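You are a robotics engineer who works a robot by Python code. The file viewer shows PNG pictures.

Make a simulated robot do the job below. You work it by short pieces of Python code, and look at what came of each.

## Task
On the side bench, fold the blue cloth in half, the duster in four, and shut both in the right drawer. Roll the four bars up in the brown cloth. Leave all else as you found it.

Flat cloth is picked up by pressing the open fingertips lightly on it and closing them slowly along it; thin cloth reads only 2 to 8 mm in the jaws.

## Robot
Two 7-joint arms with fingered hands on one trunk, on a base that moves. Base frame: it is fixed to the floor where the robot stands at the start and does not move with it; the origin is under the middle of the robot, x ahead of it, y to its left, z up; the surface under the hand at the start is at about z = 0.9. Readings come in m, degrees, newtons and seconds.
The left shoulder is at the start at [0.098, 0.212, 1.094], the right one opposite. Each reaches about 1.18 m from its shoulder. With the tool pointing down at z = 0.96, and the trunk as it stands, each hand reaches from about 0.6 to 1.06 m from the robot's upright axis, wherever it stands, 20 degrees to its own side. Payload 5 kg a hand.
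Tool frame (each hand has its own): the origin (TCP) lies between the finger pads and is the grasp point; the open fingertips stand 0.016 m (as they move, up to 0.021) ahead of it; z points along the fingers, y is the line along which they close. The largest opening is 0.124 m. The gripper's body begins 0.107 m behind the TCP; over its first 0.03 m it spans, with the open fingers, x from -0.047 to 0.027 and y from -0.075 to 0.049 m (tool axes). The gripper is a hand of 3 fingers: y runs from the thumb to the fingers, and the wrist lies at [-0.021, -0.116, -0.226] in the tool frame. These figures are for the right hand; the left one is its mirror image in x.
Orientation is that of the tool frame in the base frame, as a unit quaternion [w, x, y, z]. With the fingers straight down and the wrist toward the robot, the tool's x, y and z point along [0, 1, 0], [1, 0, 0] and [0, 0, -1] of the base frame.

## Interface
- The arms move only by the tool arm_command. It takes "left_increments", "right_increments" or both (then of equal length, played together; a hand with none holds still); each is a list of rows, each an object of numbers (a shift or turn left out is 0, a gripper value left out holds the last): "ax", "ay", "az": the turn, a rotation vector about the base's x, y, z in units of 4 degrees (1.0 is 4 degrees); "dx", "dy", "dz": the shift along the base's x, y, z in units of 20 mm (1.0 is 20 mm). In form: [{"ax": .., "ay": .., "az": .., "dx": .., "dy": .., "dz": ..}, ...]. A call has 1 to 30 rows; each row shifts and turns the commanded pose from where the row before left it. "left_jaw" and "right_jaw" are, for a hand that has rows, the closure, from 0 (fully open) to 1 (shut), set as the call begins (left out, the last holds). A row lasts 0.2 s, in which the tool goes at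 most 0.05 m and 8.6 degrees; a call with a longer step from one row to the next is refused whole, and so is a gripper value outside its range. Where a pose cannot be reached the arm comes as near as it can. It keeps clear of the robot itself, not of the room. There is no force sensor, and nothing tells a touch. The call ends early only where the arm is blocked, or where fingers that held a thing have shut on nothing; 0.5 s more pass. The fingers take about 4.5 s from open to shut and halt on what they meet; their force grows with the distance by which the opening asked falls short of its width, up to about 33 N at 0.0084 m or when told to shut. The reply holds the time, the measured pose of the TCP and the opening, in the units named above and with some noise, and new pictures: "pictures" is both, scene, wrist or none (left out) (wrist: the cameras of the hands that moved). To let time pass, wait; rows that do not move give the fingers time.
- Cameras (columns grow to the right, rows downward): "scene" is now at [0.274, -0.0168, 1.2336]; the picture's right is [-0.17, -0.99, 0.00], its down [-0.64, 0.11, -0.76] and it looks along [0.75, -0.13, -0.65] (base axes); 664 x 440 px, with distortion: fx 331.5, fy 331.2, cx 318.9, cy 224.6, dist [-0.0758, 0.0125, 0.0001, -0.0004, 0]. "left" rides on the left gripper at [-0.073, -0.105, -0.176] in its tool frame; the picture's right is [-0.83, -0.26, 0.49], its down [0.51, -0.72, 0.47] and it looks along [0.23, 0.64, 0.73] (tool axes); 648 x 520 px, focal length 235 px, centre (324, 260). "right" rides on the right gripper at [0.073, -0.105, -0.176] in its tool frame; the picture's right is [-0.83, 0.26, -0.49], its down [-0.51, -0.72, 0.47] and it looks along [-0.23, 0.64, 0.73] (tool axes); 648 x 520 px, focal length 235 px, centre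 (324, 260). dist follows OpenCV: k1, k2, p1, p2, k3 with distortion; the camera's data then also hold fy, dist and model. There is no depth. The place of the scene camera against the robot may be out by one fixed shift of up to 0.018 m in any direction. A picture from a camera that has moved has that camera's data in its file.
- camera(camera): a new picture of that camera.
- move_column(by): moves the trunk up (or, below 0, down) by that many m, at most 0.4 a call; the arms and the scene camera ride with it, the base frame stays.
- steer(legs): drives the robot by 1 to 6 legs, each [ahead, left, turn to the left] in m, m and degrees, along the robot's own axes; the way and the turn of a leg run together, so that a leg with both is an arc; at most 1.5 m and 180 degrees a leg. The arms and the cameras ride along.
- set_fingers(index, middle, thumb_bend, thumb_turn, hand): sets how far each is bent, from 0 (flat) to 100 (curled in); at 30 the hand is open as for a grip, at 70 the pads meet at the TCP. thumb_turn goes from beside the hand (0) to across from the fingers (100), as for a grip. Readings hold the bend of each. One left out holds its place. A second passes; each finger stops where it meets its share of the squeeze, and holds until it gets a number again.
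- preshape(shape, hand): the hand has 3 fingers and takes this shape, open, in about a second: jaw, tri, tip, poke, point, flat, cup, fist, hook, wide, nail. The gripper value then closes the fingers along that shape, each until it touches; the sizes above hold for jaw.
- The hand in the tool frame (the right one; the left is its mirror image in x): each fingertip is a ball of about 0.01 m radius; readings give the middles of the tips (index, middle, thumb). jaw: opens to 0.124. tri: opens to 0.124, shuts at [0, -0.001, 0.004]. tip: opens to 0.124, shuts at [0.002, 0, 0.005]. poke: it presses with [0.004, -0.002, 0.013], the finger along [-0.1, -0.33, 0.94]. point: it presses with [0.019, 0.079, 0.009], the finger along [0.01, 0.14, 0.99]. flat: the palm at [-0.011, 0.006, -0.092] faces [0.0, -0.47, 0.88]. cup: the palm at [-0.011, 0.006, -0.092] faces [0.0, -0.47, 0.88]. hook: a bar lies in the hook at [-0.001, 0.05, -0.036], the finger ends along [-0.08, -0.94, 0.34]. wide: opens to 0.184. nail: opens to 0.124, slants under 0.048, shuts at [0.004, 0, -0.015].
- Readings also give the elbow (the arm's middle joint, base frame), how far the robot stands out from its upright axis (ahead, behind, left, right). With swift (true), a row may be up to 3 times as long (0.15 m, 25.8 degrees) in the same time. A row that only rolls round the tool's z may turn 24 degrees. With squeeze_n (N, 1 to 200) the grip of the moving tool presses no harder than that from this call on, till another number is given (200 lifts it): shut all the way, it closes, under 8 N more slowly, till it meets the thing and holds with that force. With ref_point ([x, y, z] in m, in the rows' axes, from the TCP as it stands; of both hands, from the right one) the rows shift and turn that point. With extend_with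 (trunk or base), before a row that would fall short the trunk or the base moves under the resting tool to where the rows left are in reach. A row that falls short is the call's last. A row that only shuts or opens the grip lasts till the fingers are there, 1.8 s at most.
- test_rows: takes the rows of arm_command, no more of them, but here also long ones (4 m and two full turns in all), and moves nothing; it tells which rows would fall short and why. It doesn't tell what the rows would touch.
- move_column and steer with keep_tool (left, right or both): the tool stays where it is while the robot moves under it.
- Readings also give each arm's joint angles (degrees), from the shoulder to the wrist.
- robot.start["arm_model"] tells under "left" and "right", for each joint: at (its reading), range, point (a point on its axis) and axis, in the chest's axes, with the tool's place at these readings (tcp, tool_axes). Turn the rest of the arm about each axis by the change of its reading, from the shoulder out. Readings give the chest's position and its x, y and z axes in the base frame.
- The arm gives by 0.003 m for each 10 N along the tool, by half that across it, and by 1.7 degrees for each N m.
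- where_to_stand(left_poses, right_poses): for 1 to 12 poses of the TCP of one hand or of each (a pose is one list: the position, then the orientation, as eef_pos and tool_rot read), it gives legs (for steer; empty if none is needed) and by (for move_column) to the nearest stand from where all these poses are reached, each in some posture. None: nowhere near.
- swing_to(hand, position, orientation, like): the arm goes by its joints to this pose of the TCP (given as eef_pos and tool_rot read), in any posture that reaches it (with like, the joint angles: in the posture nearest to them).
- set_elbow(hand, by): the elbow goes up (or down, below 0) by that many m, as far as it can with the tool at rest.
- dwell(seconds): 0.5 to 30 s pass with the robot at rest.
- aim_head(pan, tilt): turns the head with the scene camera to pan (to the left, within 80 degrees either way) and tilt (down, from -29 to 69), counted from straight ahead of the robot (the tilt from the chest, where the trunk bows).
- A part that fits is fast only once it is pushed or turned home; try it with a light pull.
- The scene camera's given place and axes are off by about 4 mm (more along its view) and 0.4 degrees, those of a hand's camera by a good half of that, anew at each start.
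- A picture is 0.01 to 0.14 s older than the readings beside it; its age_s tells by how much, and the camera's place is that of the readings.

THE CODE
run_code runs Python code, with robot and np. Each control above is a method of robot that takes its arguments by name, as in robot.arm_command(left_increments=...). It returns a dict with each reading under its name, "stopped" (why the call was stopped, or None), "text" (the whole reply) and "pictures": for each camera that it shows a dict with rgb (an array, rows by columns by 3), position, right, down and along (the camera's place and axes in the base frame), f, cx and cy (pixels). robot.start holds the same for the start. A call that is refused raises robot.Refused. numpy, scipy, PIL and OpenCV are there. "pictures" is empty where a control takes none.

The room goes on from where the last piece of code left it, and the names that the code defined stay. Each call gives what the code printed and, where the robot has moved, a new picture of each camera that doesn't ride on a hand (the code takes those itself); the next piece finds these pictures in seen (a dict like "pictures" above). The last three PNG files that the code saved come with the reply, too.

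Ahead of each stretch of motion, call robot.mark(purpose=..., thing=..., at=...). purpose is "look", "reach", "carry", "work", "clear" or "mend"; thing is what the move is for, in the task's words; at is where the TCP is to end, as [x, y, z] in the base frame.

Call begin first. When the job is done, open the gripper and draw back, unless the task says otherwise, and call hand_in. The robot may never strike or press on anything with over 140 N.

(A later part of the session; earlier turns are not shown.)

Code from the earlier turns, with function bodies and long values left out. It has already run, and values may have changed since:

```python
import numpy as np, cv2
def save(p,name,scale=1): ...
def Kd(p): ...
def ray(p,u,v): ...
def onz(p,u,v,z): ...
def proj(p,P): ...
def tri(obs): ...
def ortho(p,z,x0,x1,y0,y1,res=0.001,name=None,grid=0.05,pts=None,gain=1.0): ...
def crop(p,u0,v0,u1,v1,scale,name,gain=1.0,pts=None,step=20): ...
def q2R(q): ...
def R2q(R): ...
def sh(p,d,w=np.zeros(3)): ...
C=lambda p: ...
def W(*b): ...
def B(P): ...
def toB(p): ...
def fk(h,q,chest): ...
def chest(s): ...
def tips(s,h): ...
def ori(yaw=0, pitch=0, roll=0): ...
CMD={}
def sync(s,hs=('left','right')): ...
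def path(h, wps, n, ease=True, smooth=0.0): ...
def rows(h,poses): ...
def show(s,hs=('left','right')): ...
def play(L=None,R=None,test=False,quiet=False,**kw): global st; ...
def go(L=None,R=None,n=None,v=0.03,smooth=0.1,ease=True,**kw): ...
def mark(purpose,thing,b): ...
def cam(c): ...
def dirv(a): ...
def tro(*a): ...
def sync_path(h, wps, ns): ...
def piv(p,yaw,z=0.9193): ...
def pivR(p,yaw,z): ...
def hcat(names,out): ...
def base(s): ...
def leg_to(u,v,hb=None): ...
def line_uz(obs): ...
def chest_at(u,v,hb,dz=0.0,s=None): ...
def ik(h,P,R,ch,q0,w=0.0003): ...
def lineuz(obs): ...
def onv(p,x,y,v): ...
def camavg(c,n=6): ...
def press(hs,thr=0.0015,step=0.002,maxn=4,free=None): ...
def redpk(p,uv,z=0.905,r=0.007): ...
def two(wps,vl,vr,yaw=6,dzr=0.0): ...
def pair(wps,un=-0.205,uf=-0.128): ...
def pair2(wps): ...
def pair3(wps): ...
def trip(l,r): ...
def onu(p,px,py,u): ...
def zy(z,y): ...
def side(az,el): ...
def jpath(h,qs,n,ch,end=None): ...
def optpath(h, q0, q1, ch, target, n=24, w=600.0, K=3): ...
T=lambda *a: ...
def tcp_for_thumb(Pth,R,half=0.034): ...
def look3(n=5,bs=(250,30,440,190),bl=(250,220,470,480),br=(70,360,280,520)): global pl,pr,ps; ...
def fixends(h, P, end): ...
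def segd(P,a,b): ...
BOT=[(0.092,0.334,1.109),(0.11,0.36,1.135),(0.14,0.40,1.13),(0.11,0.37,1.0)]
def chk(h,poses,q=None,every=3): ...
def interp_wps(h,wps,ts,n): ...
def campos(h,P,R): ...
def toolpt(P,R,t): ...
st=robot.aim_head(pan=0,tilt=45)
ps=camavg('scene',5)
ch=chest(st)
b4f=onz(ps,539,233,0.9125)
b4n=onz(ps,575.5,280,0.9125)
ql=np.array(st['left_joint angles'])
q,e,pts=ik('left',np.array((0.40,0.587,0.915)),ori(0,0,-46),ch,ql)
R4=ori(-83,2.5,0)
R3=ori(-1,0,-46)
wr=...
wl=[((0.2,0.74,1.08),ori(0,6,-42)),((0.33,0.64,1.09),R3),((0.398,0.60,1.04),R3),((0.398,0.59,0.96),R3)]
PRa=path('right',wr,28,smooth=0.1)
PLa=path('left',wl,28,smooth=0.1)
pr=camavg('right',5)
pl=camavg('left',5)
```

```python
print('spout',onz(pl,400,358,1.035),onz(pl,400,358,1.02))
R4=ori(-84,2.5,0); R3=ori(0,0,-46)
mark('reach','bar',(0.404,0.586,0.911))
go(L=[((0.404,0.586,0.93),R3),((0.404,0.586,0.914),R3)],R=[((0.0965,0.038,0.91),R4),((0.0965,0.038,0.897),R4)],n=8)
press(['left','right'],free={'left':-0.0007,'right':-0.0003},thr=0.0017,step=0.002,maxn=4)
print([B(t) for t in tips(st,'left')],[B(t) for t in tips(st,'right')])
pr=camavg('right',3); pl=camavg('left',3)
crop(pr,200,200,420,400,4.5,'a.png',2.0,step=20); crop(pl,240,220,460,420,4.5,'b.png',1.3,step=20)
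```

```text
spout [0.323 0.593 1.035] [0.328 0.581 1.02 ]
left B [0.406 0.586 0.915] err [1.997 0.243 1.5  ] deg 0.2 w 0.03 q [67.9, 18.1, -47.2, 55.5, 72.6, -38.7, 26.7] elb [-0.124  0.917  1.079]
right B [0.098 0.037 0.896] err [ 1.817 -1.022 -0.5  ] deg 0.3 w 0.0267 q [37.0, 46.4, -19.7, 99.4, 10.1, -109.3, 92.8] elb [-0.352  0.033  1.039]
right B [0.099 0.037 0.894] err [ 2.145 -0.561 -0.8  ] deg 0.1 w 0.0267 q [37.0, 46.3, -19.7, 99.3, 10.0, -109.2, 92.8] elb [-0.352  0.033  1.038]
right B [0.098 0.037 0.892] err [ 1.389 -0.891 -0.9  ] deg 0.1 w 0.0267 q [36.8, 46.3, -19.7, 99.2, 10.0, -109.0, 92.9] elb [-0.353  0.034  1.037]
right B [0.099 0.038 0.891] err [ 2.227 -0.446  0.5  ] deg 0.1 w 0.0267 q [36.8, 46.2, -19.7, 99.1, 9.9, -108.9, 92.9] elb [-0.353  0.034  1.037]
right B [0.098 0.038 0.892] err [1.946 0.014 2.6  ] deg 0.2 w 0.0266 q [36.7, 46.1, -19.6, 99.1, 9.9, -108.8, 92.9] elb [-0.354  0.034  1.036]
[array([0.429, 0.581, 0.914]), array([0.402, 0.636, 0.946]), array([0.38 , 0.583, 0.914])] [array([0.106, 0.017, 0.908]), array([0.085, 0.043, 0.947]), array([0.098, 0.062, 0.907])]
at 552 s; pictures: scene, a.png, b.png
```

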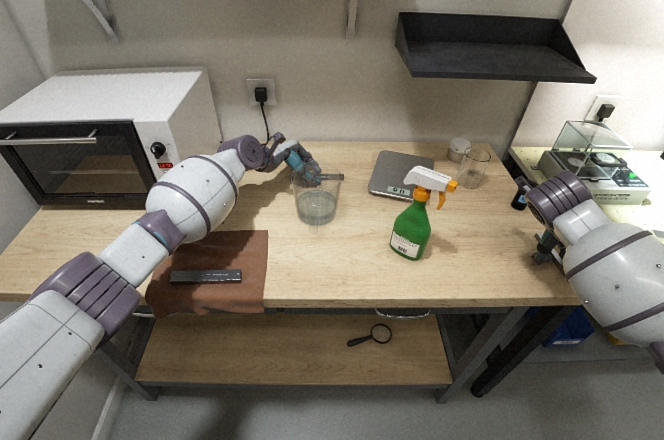

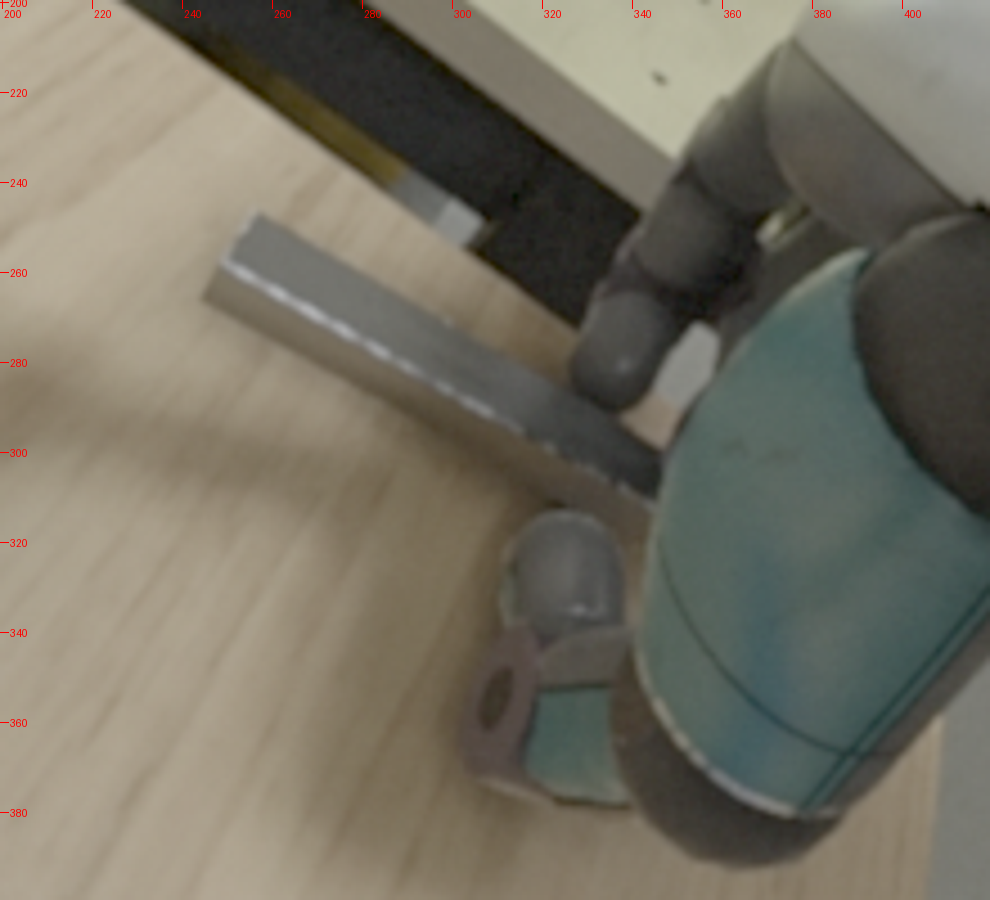

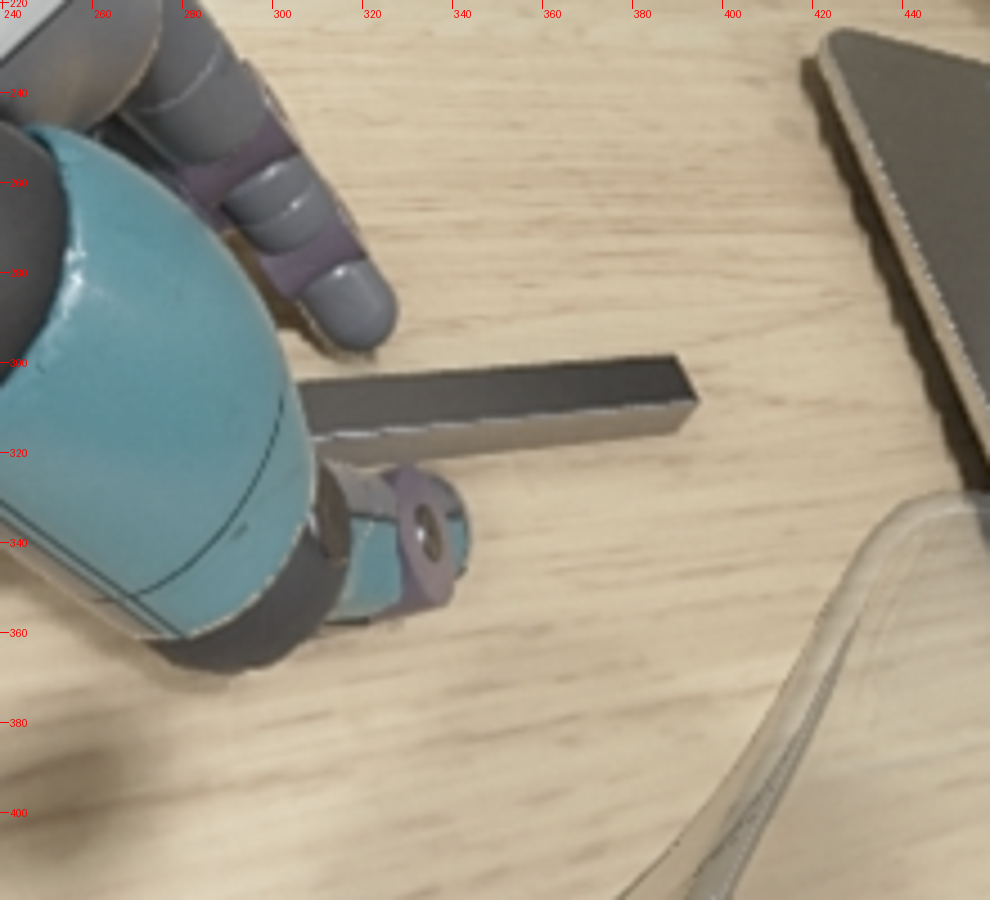

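```python
pl=camavg('left',6)
for z in (0.910,0.9125,0.915,0.918):
    print(z,onz(pl,389.5,298.5,z),onz(pl,394.7,308.5,z))
print('rim px', [onz(pl,*q,1.035) for q in [(440,330),(400,385),(378,420)]])
crop(pl,270,250,410,370,7,'b.png',1.3,step=10); save(pl,'a.png',1.5)
ps=camavg('scene',6); crop(ps,230,110,360,230,7.5,'c.png',1.3,step=10)
```

```text
0.91 [0.414 0.505 0.91 ] [0.402 0.505 0.91 ]
0.9125 [0.413 0.507 0.912] [0.4   0.507 0.912]
0.915 [0.411 0.509 0.915] [0.399 0.509 0.915]
0.918 [0.409 0.512 0.918] [0.397 0.512 0.918]
rim px [array([0.323, 0.601, 1.035]), array([0.311, 0.624, 1.035]), array([0.305, 0.633, 1.035])]
at 552 s; pictures: b.png, a.png, c.png
```

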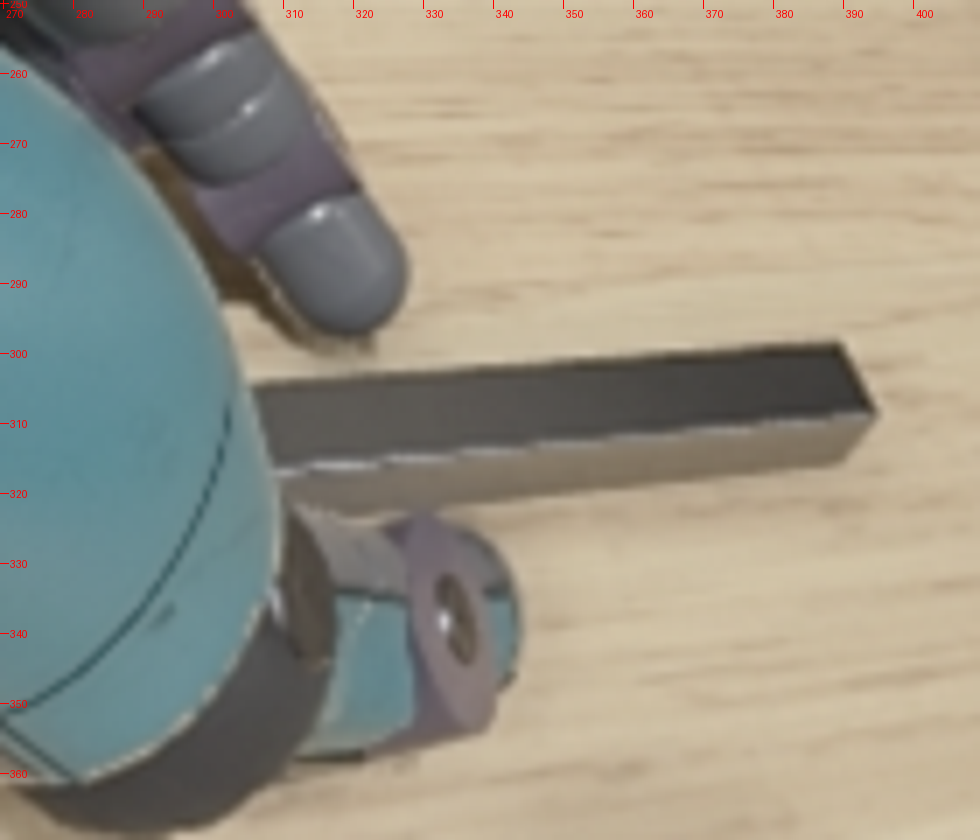

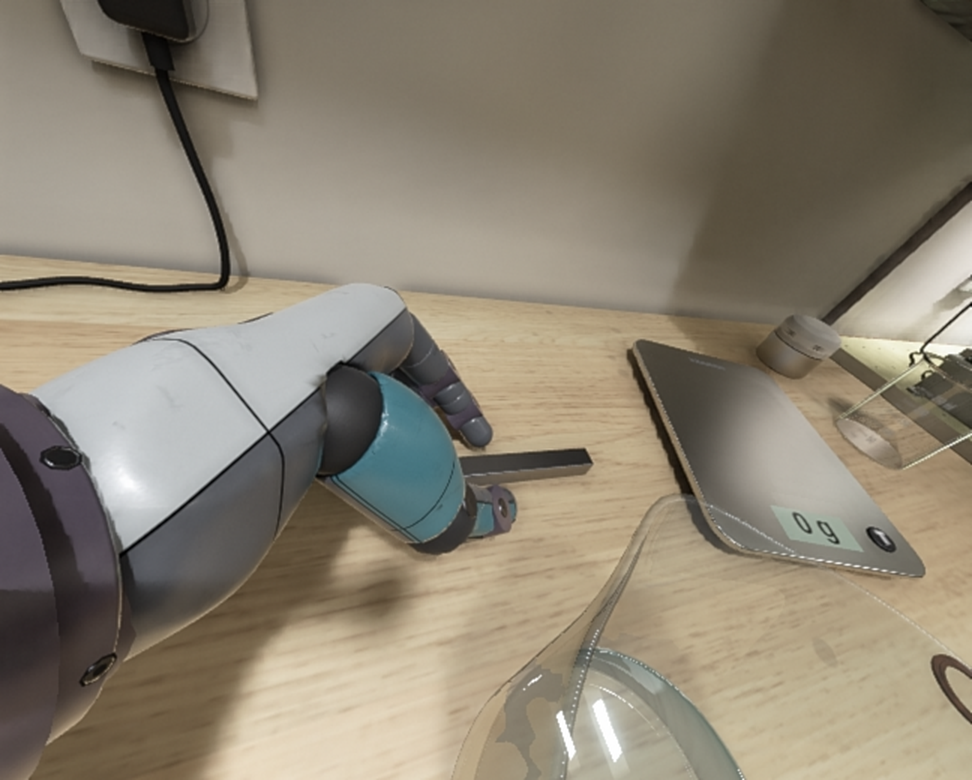

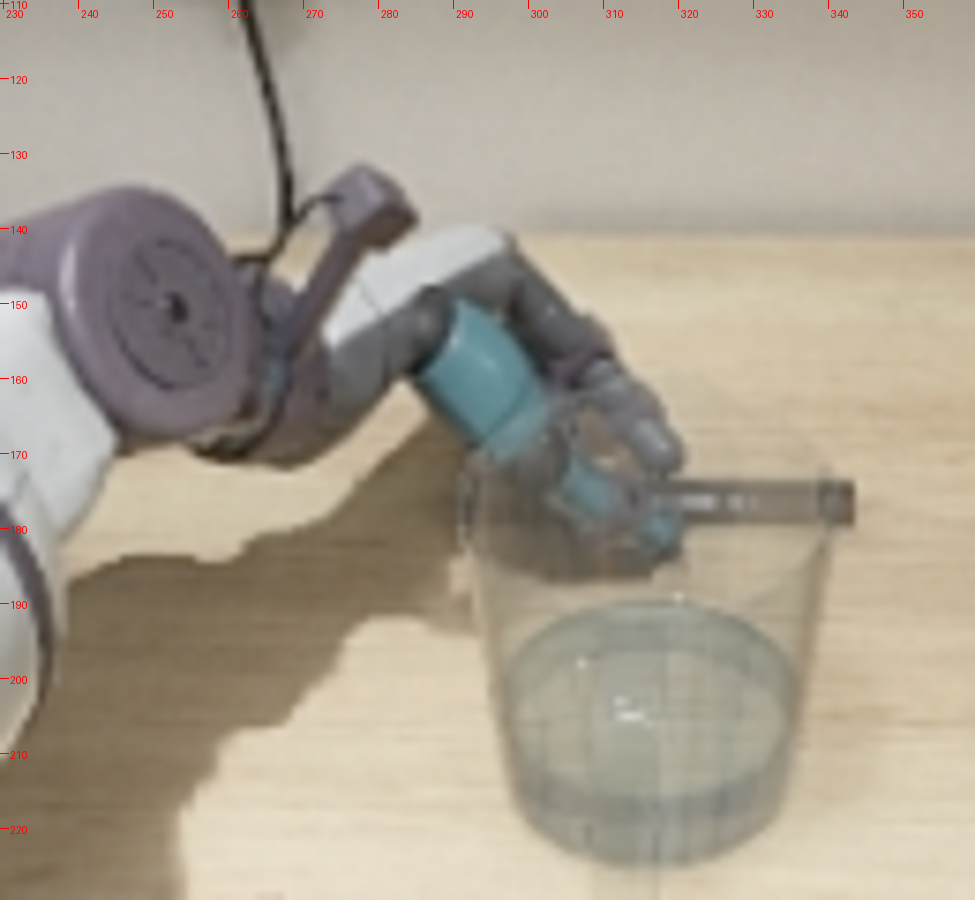

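```python
R3=ori(0,0,-36)
go(L=[((0.404,0.585,0.9125),R3)],n=4)
press(['left'],free={'left':-0.0007},thr=0.0025,step=0.002,maxn=3)
print([B(t) for t in tips(st,'left')])
pl=camavg('left',3); crop(pl,270,250,410,370,7,'b.png',1.3,step=10)
```

```text
left B [0.406 0.584 0.916] err [ 1.641 -1.453  3.8  ] deg 0.5 w 0.0286 q [71.5, 18.8, -53.5, 58.0, 61.7, -41.9, 36.5] elb [-0.111  0.92   1.1  ]
[array([0.429, 0.579, 0.913]), array([0.402, 0.628, 0.955]), array([0.38 , 0.58 , 0.914])]
at 553 s; pictures: scene, b.png
```

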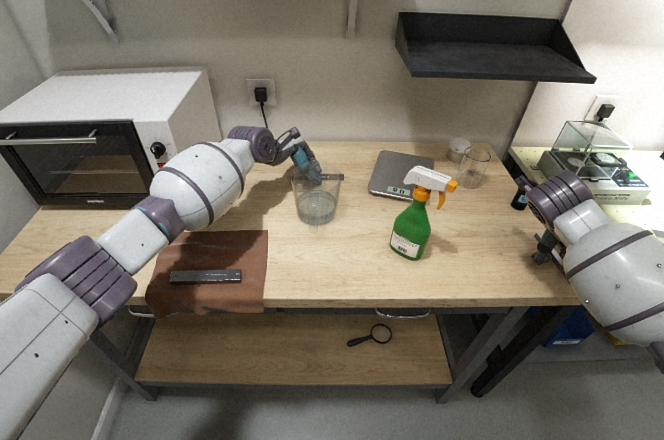

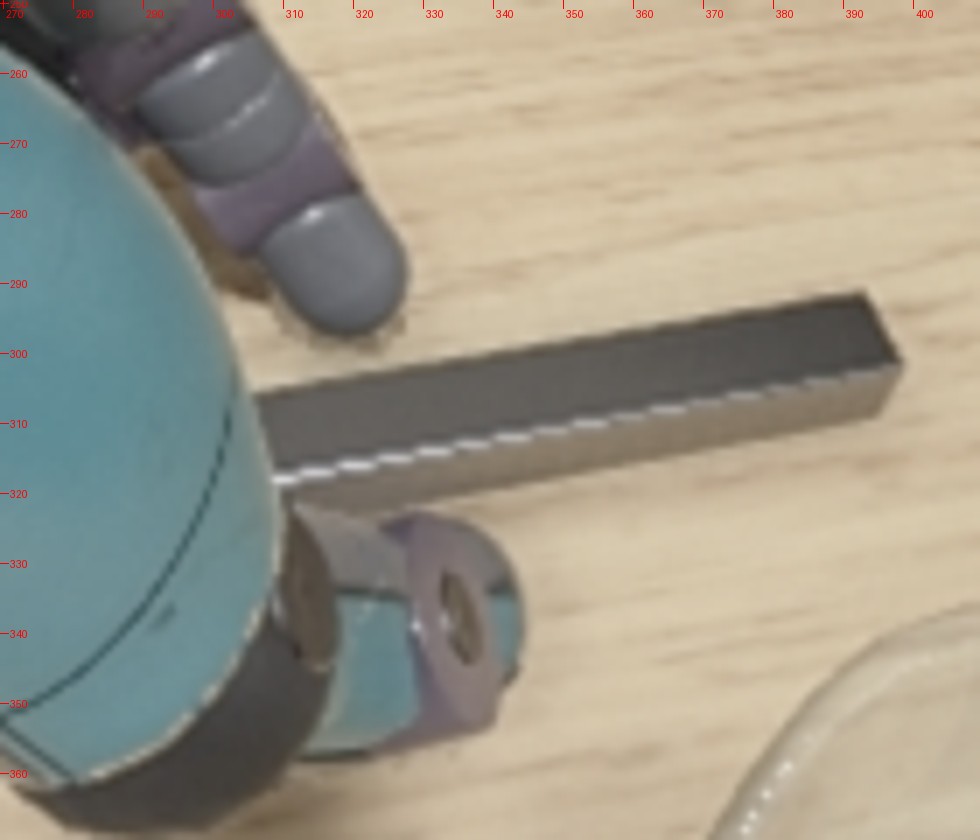

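```python
mark('work','bar',B(CMD['left'][0]))
PLa=[(CMD['left'][0]+np.array([0,0,-0.001]),CMD['left'][1])]*5
play(L=PLa,R=[CMD['right']]*5,left_jaw=1.0,right_jaw=1.0,squeeze_n=16)
print([B(t) for t in tips(st,'left')],[B(t) for t in tips(st,'right')])
mark('carry','bar',(0.404,0.585,0.936))
go(L=[((0.404,0.586,0.936),R3)],R=[((0.0965,0.038,0.915),R4)],n=5)
pr=camavg('right',3); pl=camavg('left',3)
crop(pr,200,200,420,400,4.5,'a.png',2.0,step=20); crop(pl,270,250,410,370,7,'b.png',1.3,step=10)
```

```text
left B [0.404 0.585 0.914] err [ 0.241 -0.371  3.   ] deg 0.4 w 0.0119 q [71.3, 18.9, -53.5, 58.2, 61.7, -41.9, 36.4] elb [-0.112  0.921  1.099]
right B [0.098 0.038 0.891] err [1.781 0.392 2.4  ] deg 0.3 w 0.015 q [36.7, 46.1, -19.5, 99.1, 10.0, -108.7, 93.0] elb [-0.354  0.035  1.036]
[array([0.42 , 0.58 , 0.912]), array([0.4  , 0.629, 0.954]), array([0.39 , 0.579, 0.914])] [array([0.105, 0.02 , 0.907]), array([0.084, 0.043, 0.947]), array([0.1  , 0.054, 0.908])]
left B [0.406 0.585 0.935] err [ 1.802 -1.006 -0.9  ] deg 0.3 w 0.0108 q [72.0, 19.7, -53.1, 60.3, 60.6, -43.6, 38.2] elb [-0.11   0.928  1.105]
right B [0.098 0.037 0.914] err [ 1.406 -0.99  -0.7  ] deg 0.1 w 0.0098 q [37.6, 46.7, -18.5, 100.8, 10.6, -111.0, 91.9] elb [-0.351  0.03   1.042]
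at 557 s; pictures: scene, a.png, b.png
```

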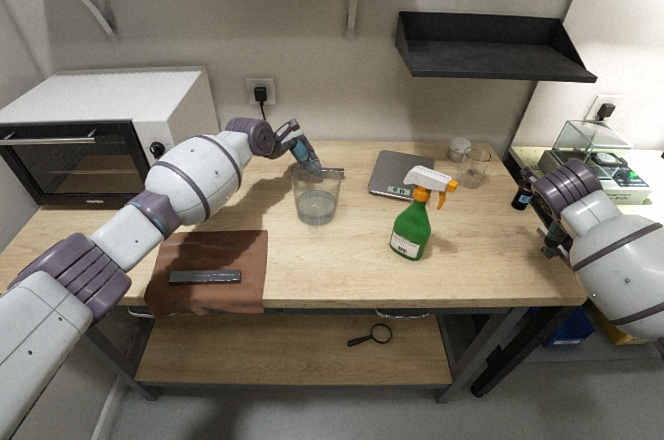

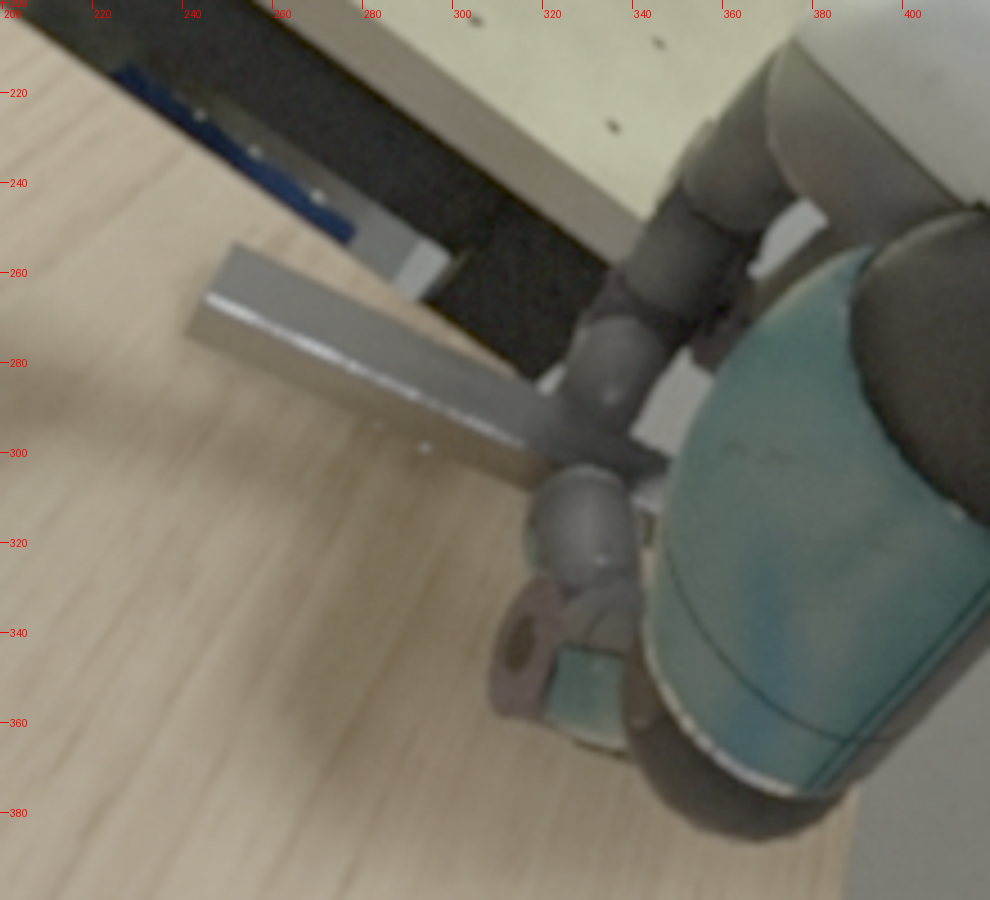

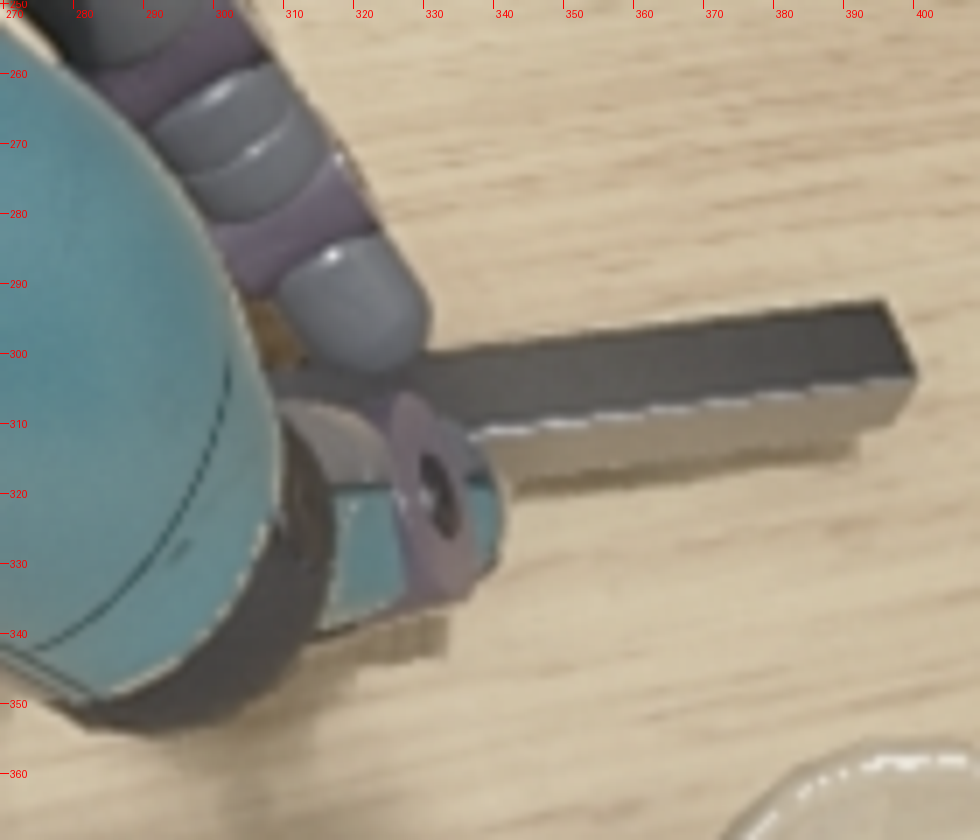

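```python
wr=[((0.055,0.10,0.94),ori(-66,8,0)),((0.02,0.26,0.94),ori(-32,20,0)),((0.02,0.42,0.94),ori(-4,20,0)),((0.055,0.57,0.925),ori(2,7,0)),((0.062,0.615,0.903),ori(3,2.5,0))]
wl=[((0.402,0.68,0.955),ori(20,0,-36)),((0.34,0.75,0.96),ori(35,0,-36)),((0.24,0.76,0.96),ori(33,0,-36))]
PRa=path('right',wr,30,smooth=0.08); PLa=path('left',wl,30,smooth=0.1)
chk('right',PRa,every=5); chk('left',PLa,every=5)
print(min(min(np.linalg.norm(campos('right',B(p),R)-np.array(b)) for b in BOT) for p,R in PRa))
print(max(np.linalg.norm(a[0]-b[0]) for a,b in zip(PRa[1:],PRa[:-1])))
play(L=PLa,R=PRa,test=True)
```

```text
r [0.066 0.087 0.933] [  32.   51.  -21.  114.   10. -109.   89.] 0.0 elb [-0.385  0.008  1.052] wr [-0.003  0.213  1.143] bottle 0.158
r [0.038 0.178 0.94 ] [  28.   54.  -28.  127.    3. -101.   85.] 0.0 elb [-0.412 -0.006  1.059] wr [-0.089  0.289  1.131] bottle 0.166
r [0.02  0.299 0.94 ] [ 29.  53. -39. 135.  -7. -91.  77.] 0.0 elb [-0.412  0.002  1.049] wr [-0.157  0.359  1.112] bottle 0.129
r [0.025 0.434 0.938] [ 35.  46. -48. 135.  -4. -82.  64.] 0.0 elb [-0.366  0.045  1.018] wr [-0.158  0.424  1.114] bottle 0.123
r [0.049 0.545 0.926] [ 44.  31. -52. 126.   4. -90.  58.] 0.0 elb [-0.284  0.146  0.98 ] wr [-0.101  0.521  1.13 ] bottle 0.195
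r [0.062 0.615 0.903] [ 48.  22. -55. 117.   8. -93.  56.] 0.0 elb [-0.246  0.215  0.969] wr [-0.062  0.587  1.123] bottle 0.253
l [0.403 0.617 0.942] [ 70.  23. -52.  66.  53. -45.  50.] 0.0 elb [-0.124  0.954  1.099] wr [0.271 0.753 1.112] bottle 0.361
l [0.401 0.664 0.952] [ 68.  27. -50.  72.  41. -48.  64.] 0.0 elb [-0.143  0.982  1.09 ] wr [0.247 0.774 1.121] bottle 0.378
l [0.372 0.713 0.957] [ 63.  31. -47.  83.  30. -55.  79.] 0.0 elb [-0.177  1.019  1.073] wr [0.201 0.794 1.127] bottle 0.390
l [0.326 0.749 0.96 ] [ 58.  36. -44.  93.  23. -61.  90.] 0.0 elb [-0.216  1.052  1.058] wr [0.145 0.807 1.13 ] bottle 0.397
l [0.275 0.757 0.96 ] [ 53.  40. -43. 102.  23. -63.  92.] 0.0 elb [-0.251  1.084  1.055] wr [0.095 0.817 1.13 ] bottle 0.399
l [0.24 0.76 0.96] [ 51.  43. -43. 107.  23. -64.  93.] 0.0 elb [-0.274  1.103  1.056] wr [0.061 0.823 1.13 ] bottle 0.399
0.07256016537891843
0.027732003952730497
every row is in reach
left fingertips at the last pose, as now bent (base frame): [[0.825, 0.272, 0.957], [0.786, 0.317, 1.009], [0.798, 0.261, 0.958]]
right fingertips at the last pose, as now bent (base frame): [[0.624, 0.161, 0.918], [0.601, 0.146, 0.973], [0.595, 0.161, 0.919]]
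at 557 s; pictures: scene
```

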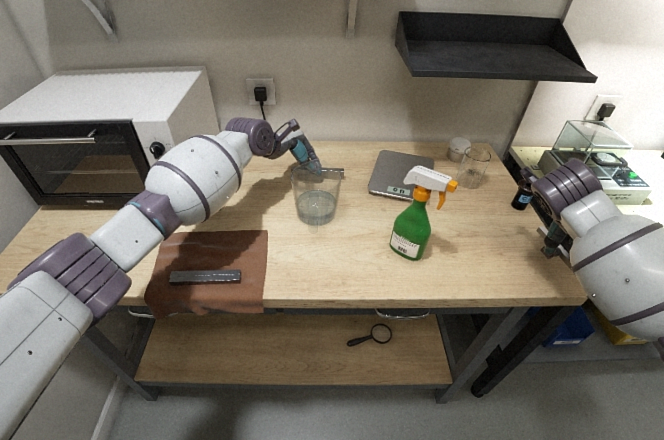

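```python
wr=[((0.055,0.10,0.94),ori(-66,8,0)),((0.012,0.26,0.94),ori(-32,21,0)),((0.012,0.42,0.94),ori(-4,21,0)),((0.055,0.57,0.925),ori(2,7,0)),((0.062,0.615,0.903),ori(3,2.5,0))]
PRa=path('right',wr,30,smooth=0.08)
mark('carry','bar',(0.062,0.615,0.895))
play(L=PLa,R=PRa)
go(R=[((0.062,0.615,0.8945),ori(3,2.5,0))],n=3)
pr=camavg('right',3); pl=camavg('left',3)
crop(pr,180,180,440,420,3.8,'a.png',2.0,step=20); save(pl,'b.png',1.5)
```

```text
left B [0.242 0.76  0.959] err [ 1.948 -0.34  -0.8  ] deg 0.4 w 0.0115 q [51.1, 43.4, -43.8, 106.6, 22.9, -63.2, 94.4] elb [-0.272  1.104  1.06 ]
right B [0.064 0.615 0.902] err [ 2.497 -0.294 -0.8  ] deg 0.1 w 0.0092 q [47.8, 22.3, -54.2, 117.1, 8.1, -92.8, 55.2] elb [-0.247  0.216  0.969]
right B [0.065 0.615 0.895] err [2.513 0.216 0.2  ] deg 0.1 w 0.0092 q [47.8, 22.7, -54.9, 116.5, 8.0, -91.9, 55.8] elb [-0.248  0.213  0.97 ]
at 565 s; pictures: scene, a.png, b.png
```

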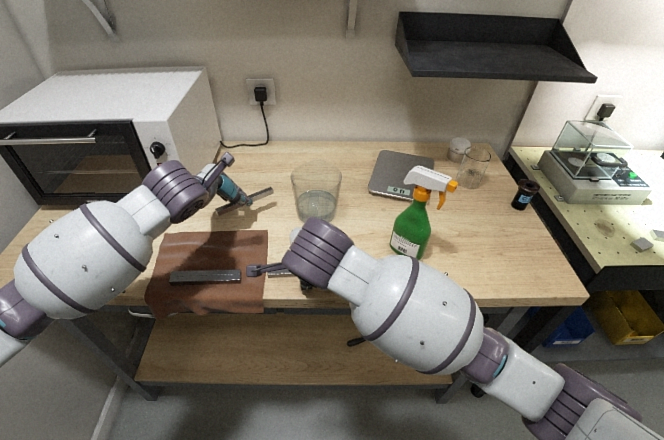

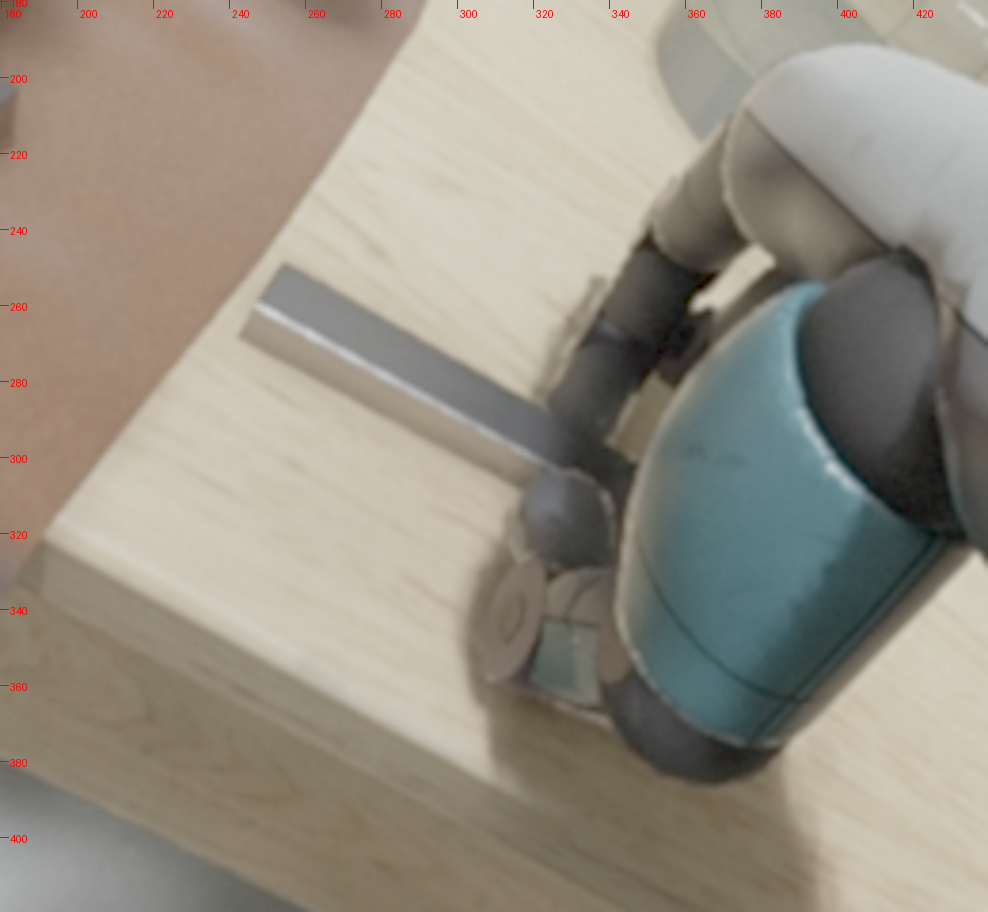

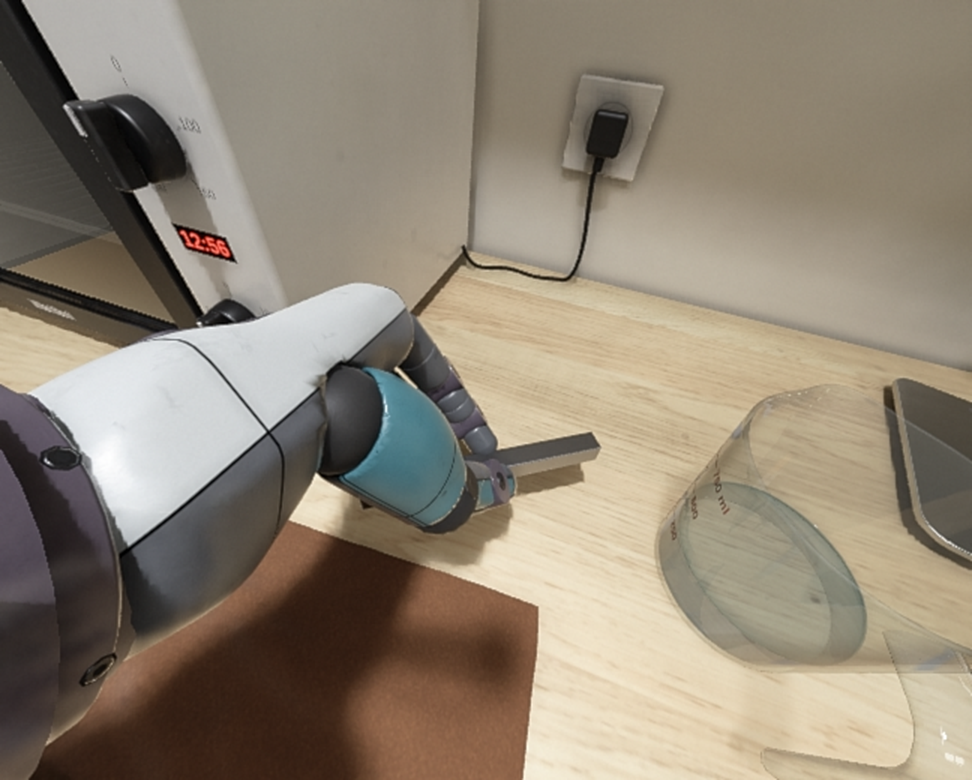

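```python
mark('carry','bar',(0.027,0.62,0.93))
PRa=[CMD['right']]*3+path('right',[((0.06,0.615,0.925),ori(3,4,0)),((-0.01,0.47,0.97),ori(12,16,8))],13,smooth=0.1)
PRa+= [PRa[-1]]*8
PLa=[CMD['left']]*7+path('left',[((0.12,0.71,0.955),ori(20,0,-36)),((0.028,0.622,0.936),ori(4,0,-36))],17,smooth=0.1)
play(L=PLa,R=PRa,test=True)
play(L=PLa,R=PRa,right_jaw=0.72)
pr=camavg('right',4); pl=camavg('left',4)
print([B(t) for t in tips(st,'left')])
ortho(pl,0.9125,-0.02,0.12,0.5,0.7,0.0002,'a.png',grid=0.01,gain=1.2)
ortho(pl,0.9345,-0.02,0.12,0.5,0.7,0.0002,'b.png',grid=0.01,gain=1.2)
ortho(pr,0.9125,-0.02,0.12,0.5,0.72,0.00022,'c.png',grid=0.01,gain=1.6)
```

```text
every row is in reach
left fingertips at the last pose, as now bent (base frame): [[0.591, 0.163, 0.933], [0.58, 0.221, 0.985], [0.563, 0.166, 0.935]]
right fingertips at the last pose, as now bent (base frame): [[0.524, 0.03, 0.989], [0.493, 0.003, 1.035], [0.496, 0.026, 0.982]]
left B [0.029 0.621 0.935] err [ 0.712 -1.366 -0.8  ] deg 0.1 w 0.0115 q [43.8, 49.2, -52.4, 127.4, 26.7, -56.0, 84.6] elb [-0.328  1.138  1.056]
right B [-0.008  0.47   0.969] err [ 2.377 -0.014 -0.7  ] deg 0.1 w 0.0344 q [34.4, 51.9, -42.0, 138.8, 15.9, -66.4, 56.0] elb [-0.382  0.008  1.051]
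[array([0.044, 0.616, 0.934]), array([0.023, 0.672, 0.985]), array([0.015, 0.615, 0.934])]
at 572 s; pictures: scene, a.png, b.png, c.png
```

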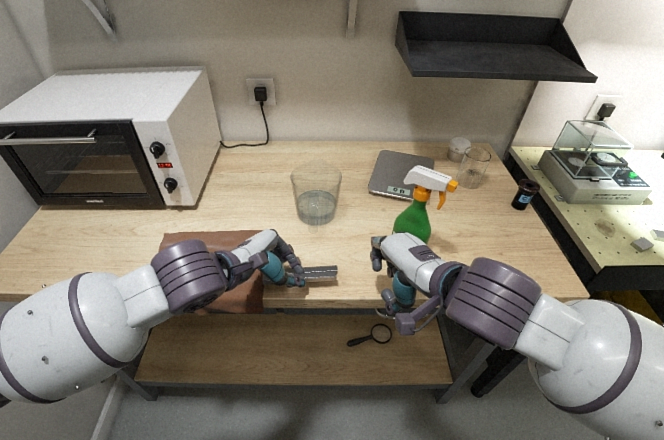

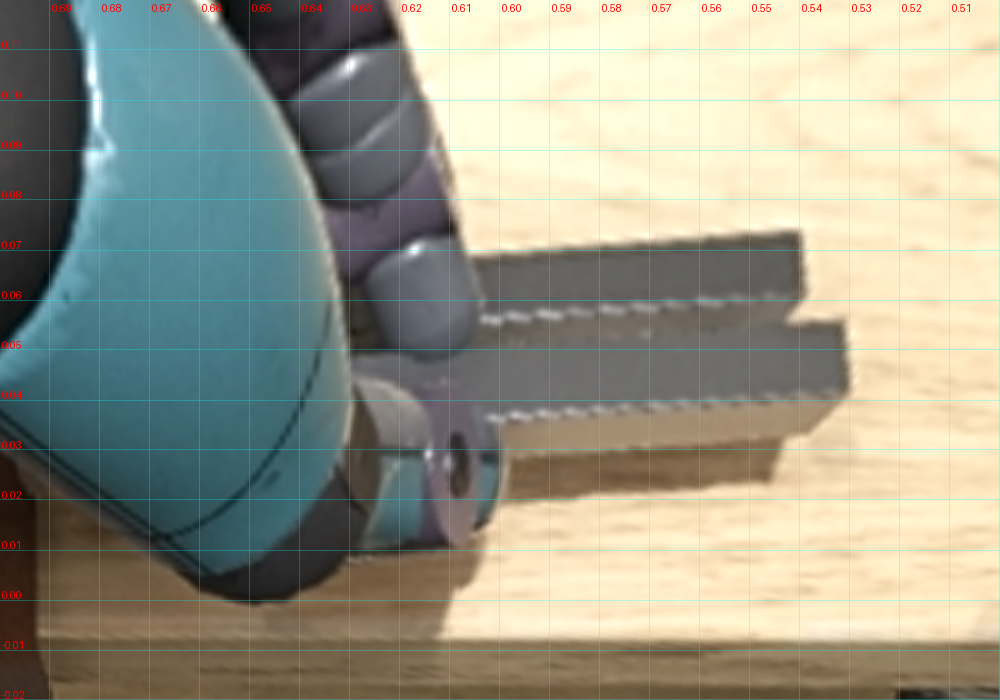

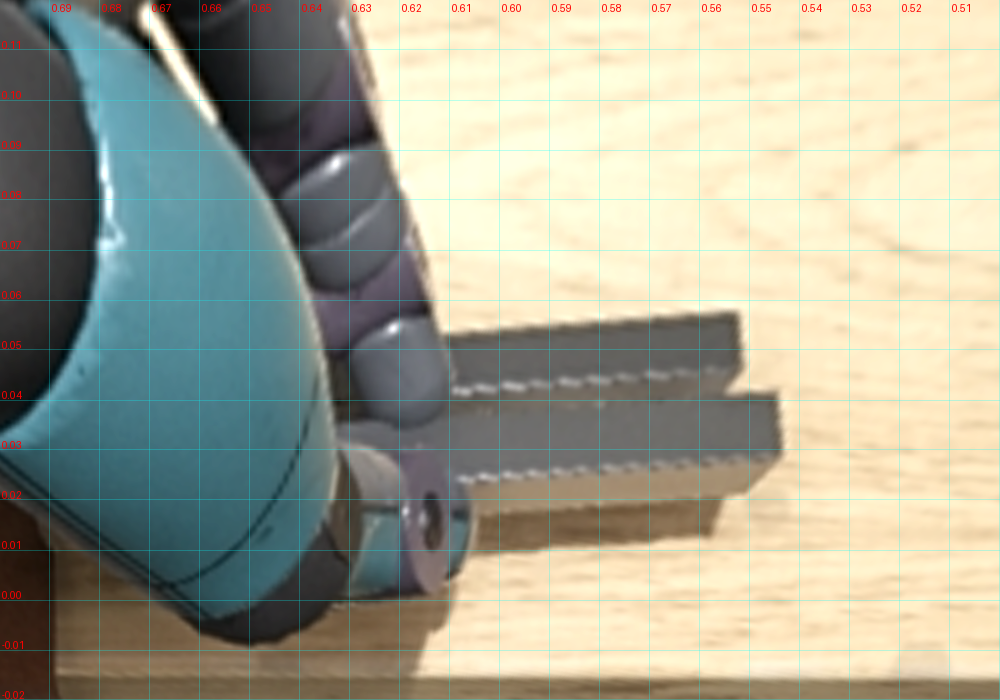

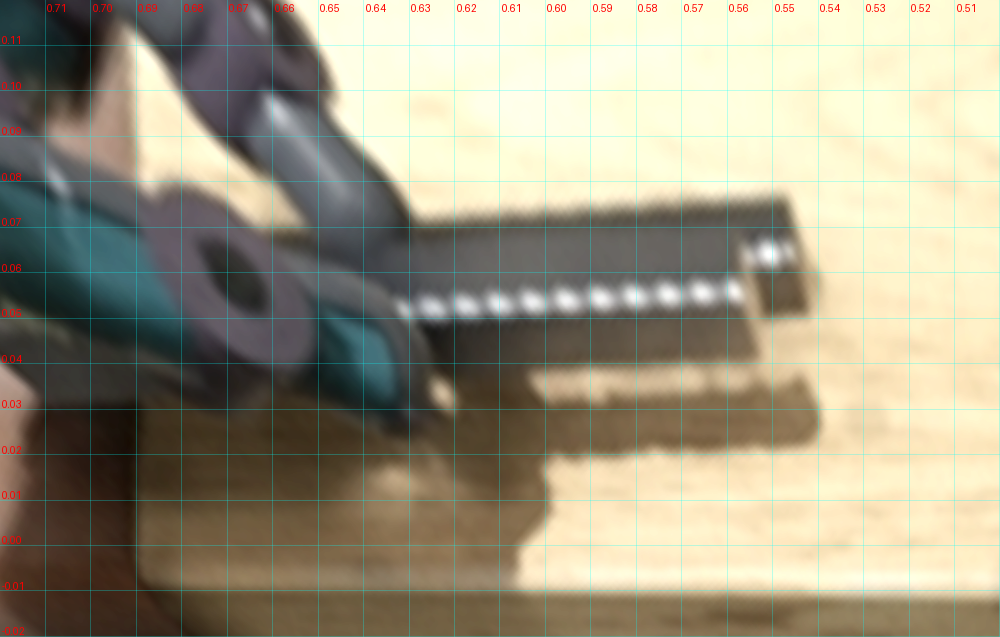

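```python
Rl=ori(4,0,-36)
go(L=[((0.027,0.618,0.9135),Rl)],n=5)
mark('clear','bar',(0.0,0.85,0.99))
PLa=[CMD['left']]*3+path('left',[((0.026,0.625,0.945),Rl),((-0.03,0.80,0.99),ori(0,20,-32)),((-0.09,0.93,0.97),ori(0,36,-26))],19,smooth=0.1)
PRa=[CMD['right']]*8+path('right',[((0.02,0.55,0.955),ori(7,8,3)),((0.045,0.613,0.935),ori(4,2.5,0))],14,smooth=0.1)
play(L=PLa,R=PRa,test=True)
play(L=PLa,R=PRa,left_jaw=0.86,right_jaw=0.48)
print([B(t) for t in tips(st,'right')])
pr=camavg('right',4); pl=camavg('left',4)
ortho(pr,0.9125,-0.02,0.12,0.52,0.72,0.0002,'a.png',grid=0.01,gain=1.6); save(pl,'b.png',1.5)
```

```text
left B [0.028 0.617 0.914] err [ 0.93  -1.149  0.4  ] deg 0.1 w 0.0116 q [42.1, 48.2, -52.8, 125.8, 24.7, -54.3, 84.4] elb [-0.334  1.131  1.046]
every row is in reach
left fingertips at the last pose, as now bent (base frame): [[0.524, 0.486, 0.976], [0.483, 0.54, 1.015], [0.5, 0.489, 0.959]]
right fingertips at the last pose, as now bent (base frame): [[0.619, 0.16, 0.95], [0.584, 0.146, 0.99], [0.564, 0.164, 0.949]]
left B [-0.089  0.929  0.969] err [ 0.813 -1.393 -1.   ] deg 0.3 w 0.0155 q [-3.4, 102.6, -40.8, 133.2, -75.6, -48.4, 167.8] elb [-0.453  1.266  1.409]
right B [0.048 0.612 0.935] err [ 2.552 -0.646 -0.2  ] deg 0.1 w 0.0644 q [49.6, 23.2, -54.3, 121.2, 10.4, -96.7, 55.5] elb [-0.238  0.209  0.979]
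[array([0.089, 0.616, 0.938]), array([0.042, 0.599, 0.991]), array([0.005, 0.61 , 0.935])]
at 579 s; pictures: scene, a.png, b.png
```

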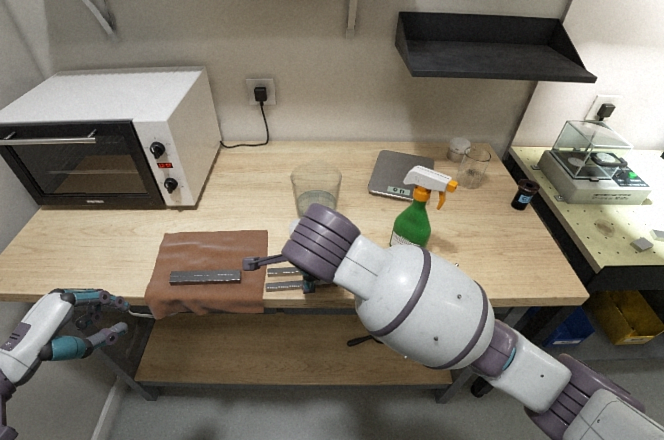

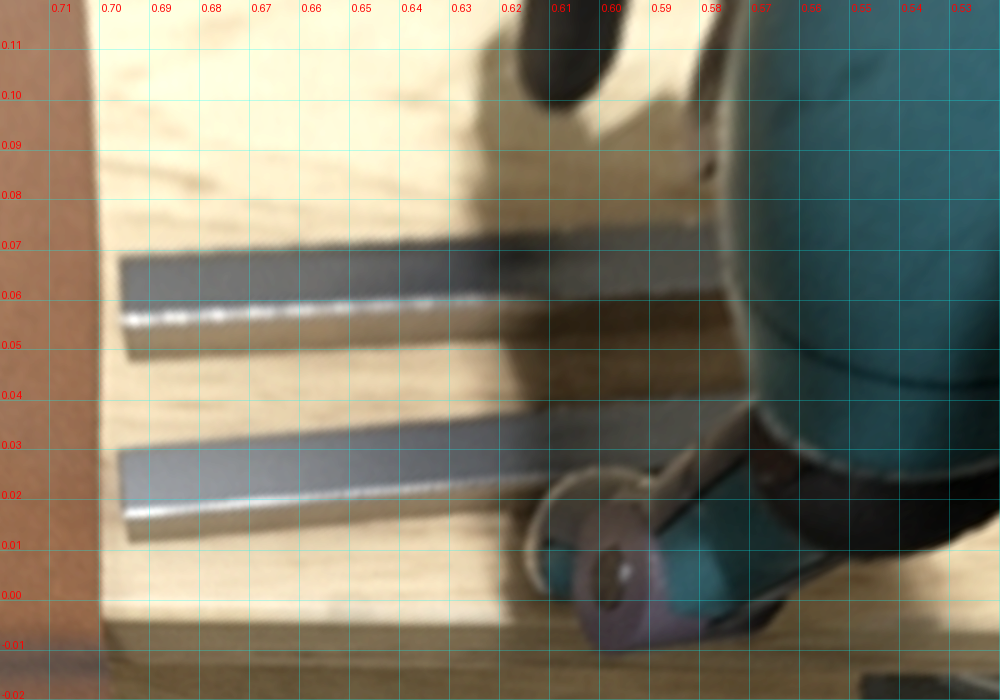

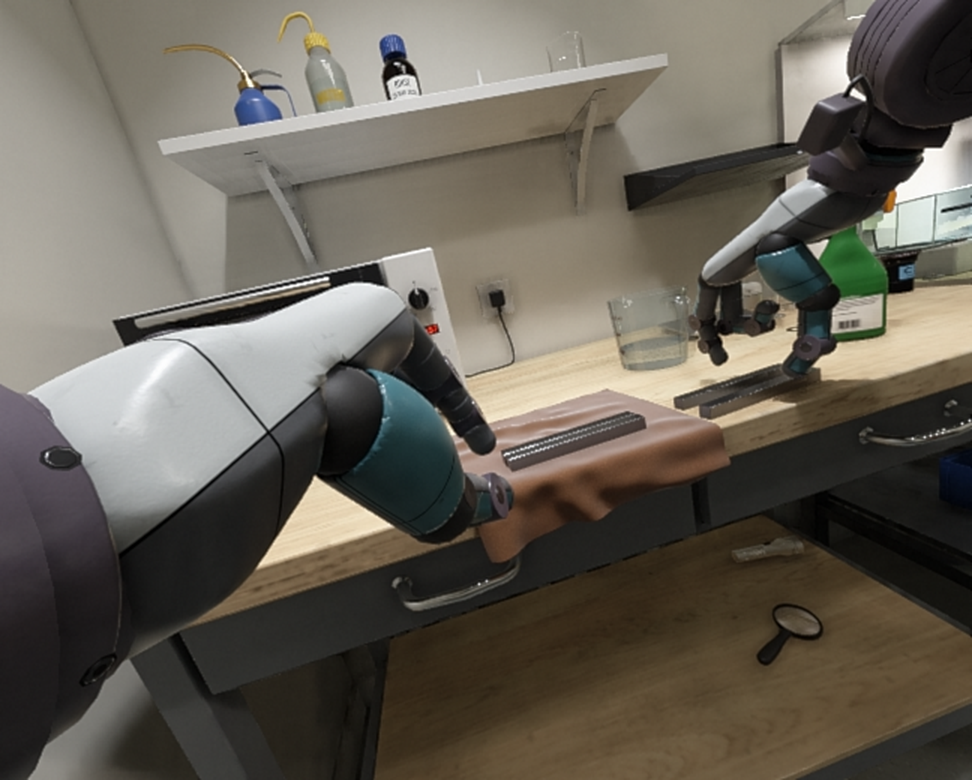

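```python
Rp=ori(4.5,0,0); Rp2=ori(4.5,2.5,0)
mark('reach','bars',(0.039,0.619,0.894))
go(R=[((0.046,0.620,0.9115),Rp),((0.023,0.618,0.9115),Rp)],n=9,smooth=0.05)
print([B(t) for t in tips(st,'right')])
PRa=path('right',[((0.038,0.619,0.912),Rp2)],4)+interp_wps('right',[((0.038,0.619,0.912),Rp2),((0.038,0.619,0.905),Rp2)],[0,0.001,2],2)
play(R=PRa,right_jaw=0.635)
print([B(t) for t in tips(st,'right')])
pr=camavg('right',4); pl=camavg('left',4)
ortho(pr,0.9125,-0.02,0.12,0.52,0.72,0.0002,'a.png',grid=0.01,gain=1.6); crop(pl,430,190,570,300,7,'b.png',1.4,step=10)
```

```text
right B [0.025 0.618 0.911] err [ 2.084  0.094 -0.3  ] deg 0.3 w 0.0645 q [47.3, 22.9, -55.0, 121.4, 10.2, -96.9, 55.8] elb [-0.253  0.211  0.967]
[array([0.067, 0.622, 0.912]), array([0.022, 0.605, 0.968]), array([-0.017,  0.616,  0.913])]
right B [0.04  0.618 0.905] err [ 2.159 -0.694  0.2  ] deg 0.2 w 0.0389 q [47.8, 23.4, -56.0, 120.1, 8.3, -94.1, 56.2] elb [-0.25   0.208  0.97 ]
[array([0.069, 0.623, 0.92 ]), array([0.034, 0.605, 0.963]), array([0.008, 0.619, 0.92 ])]
at 583 s; pictures: scene, a.png, b.png
```

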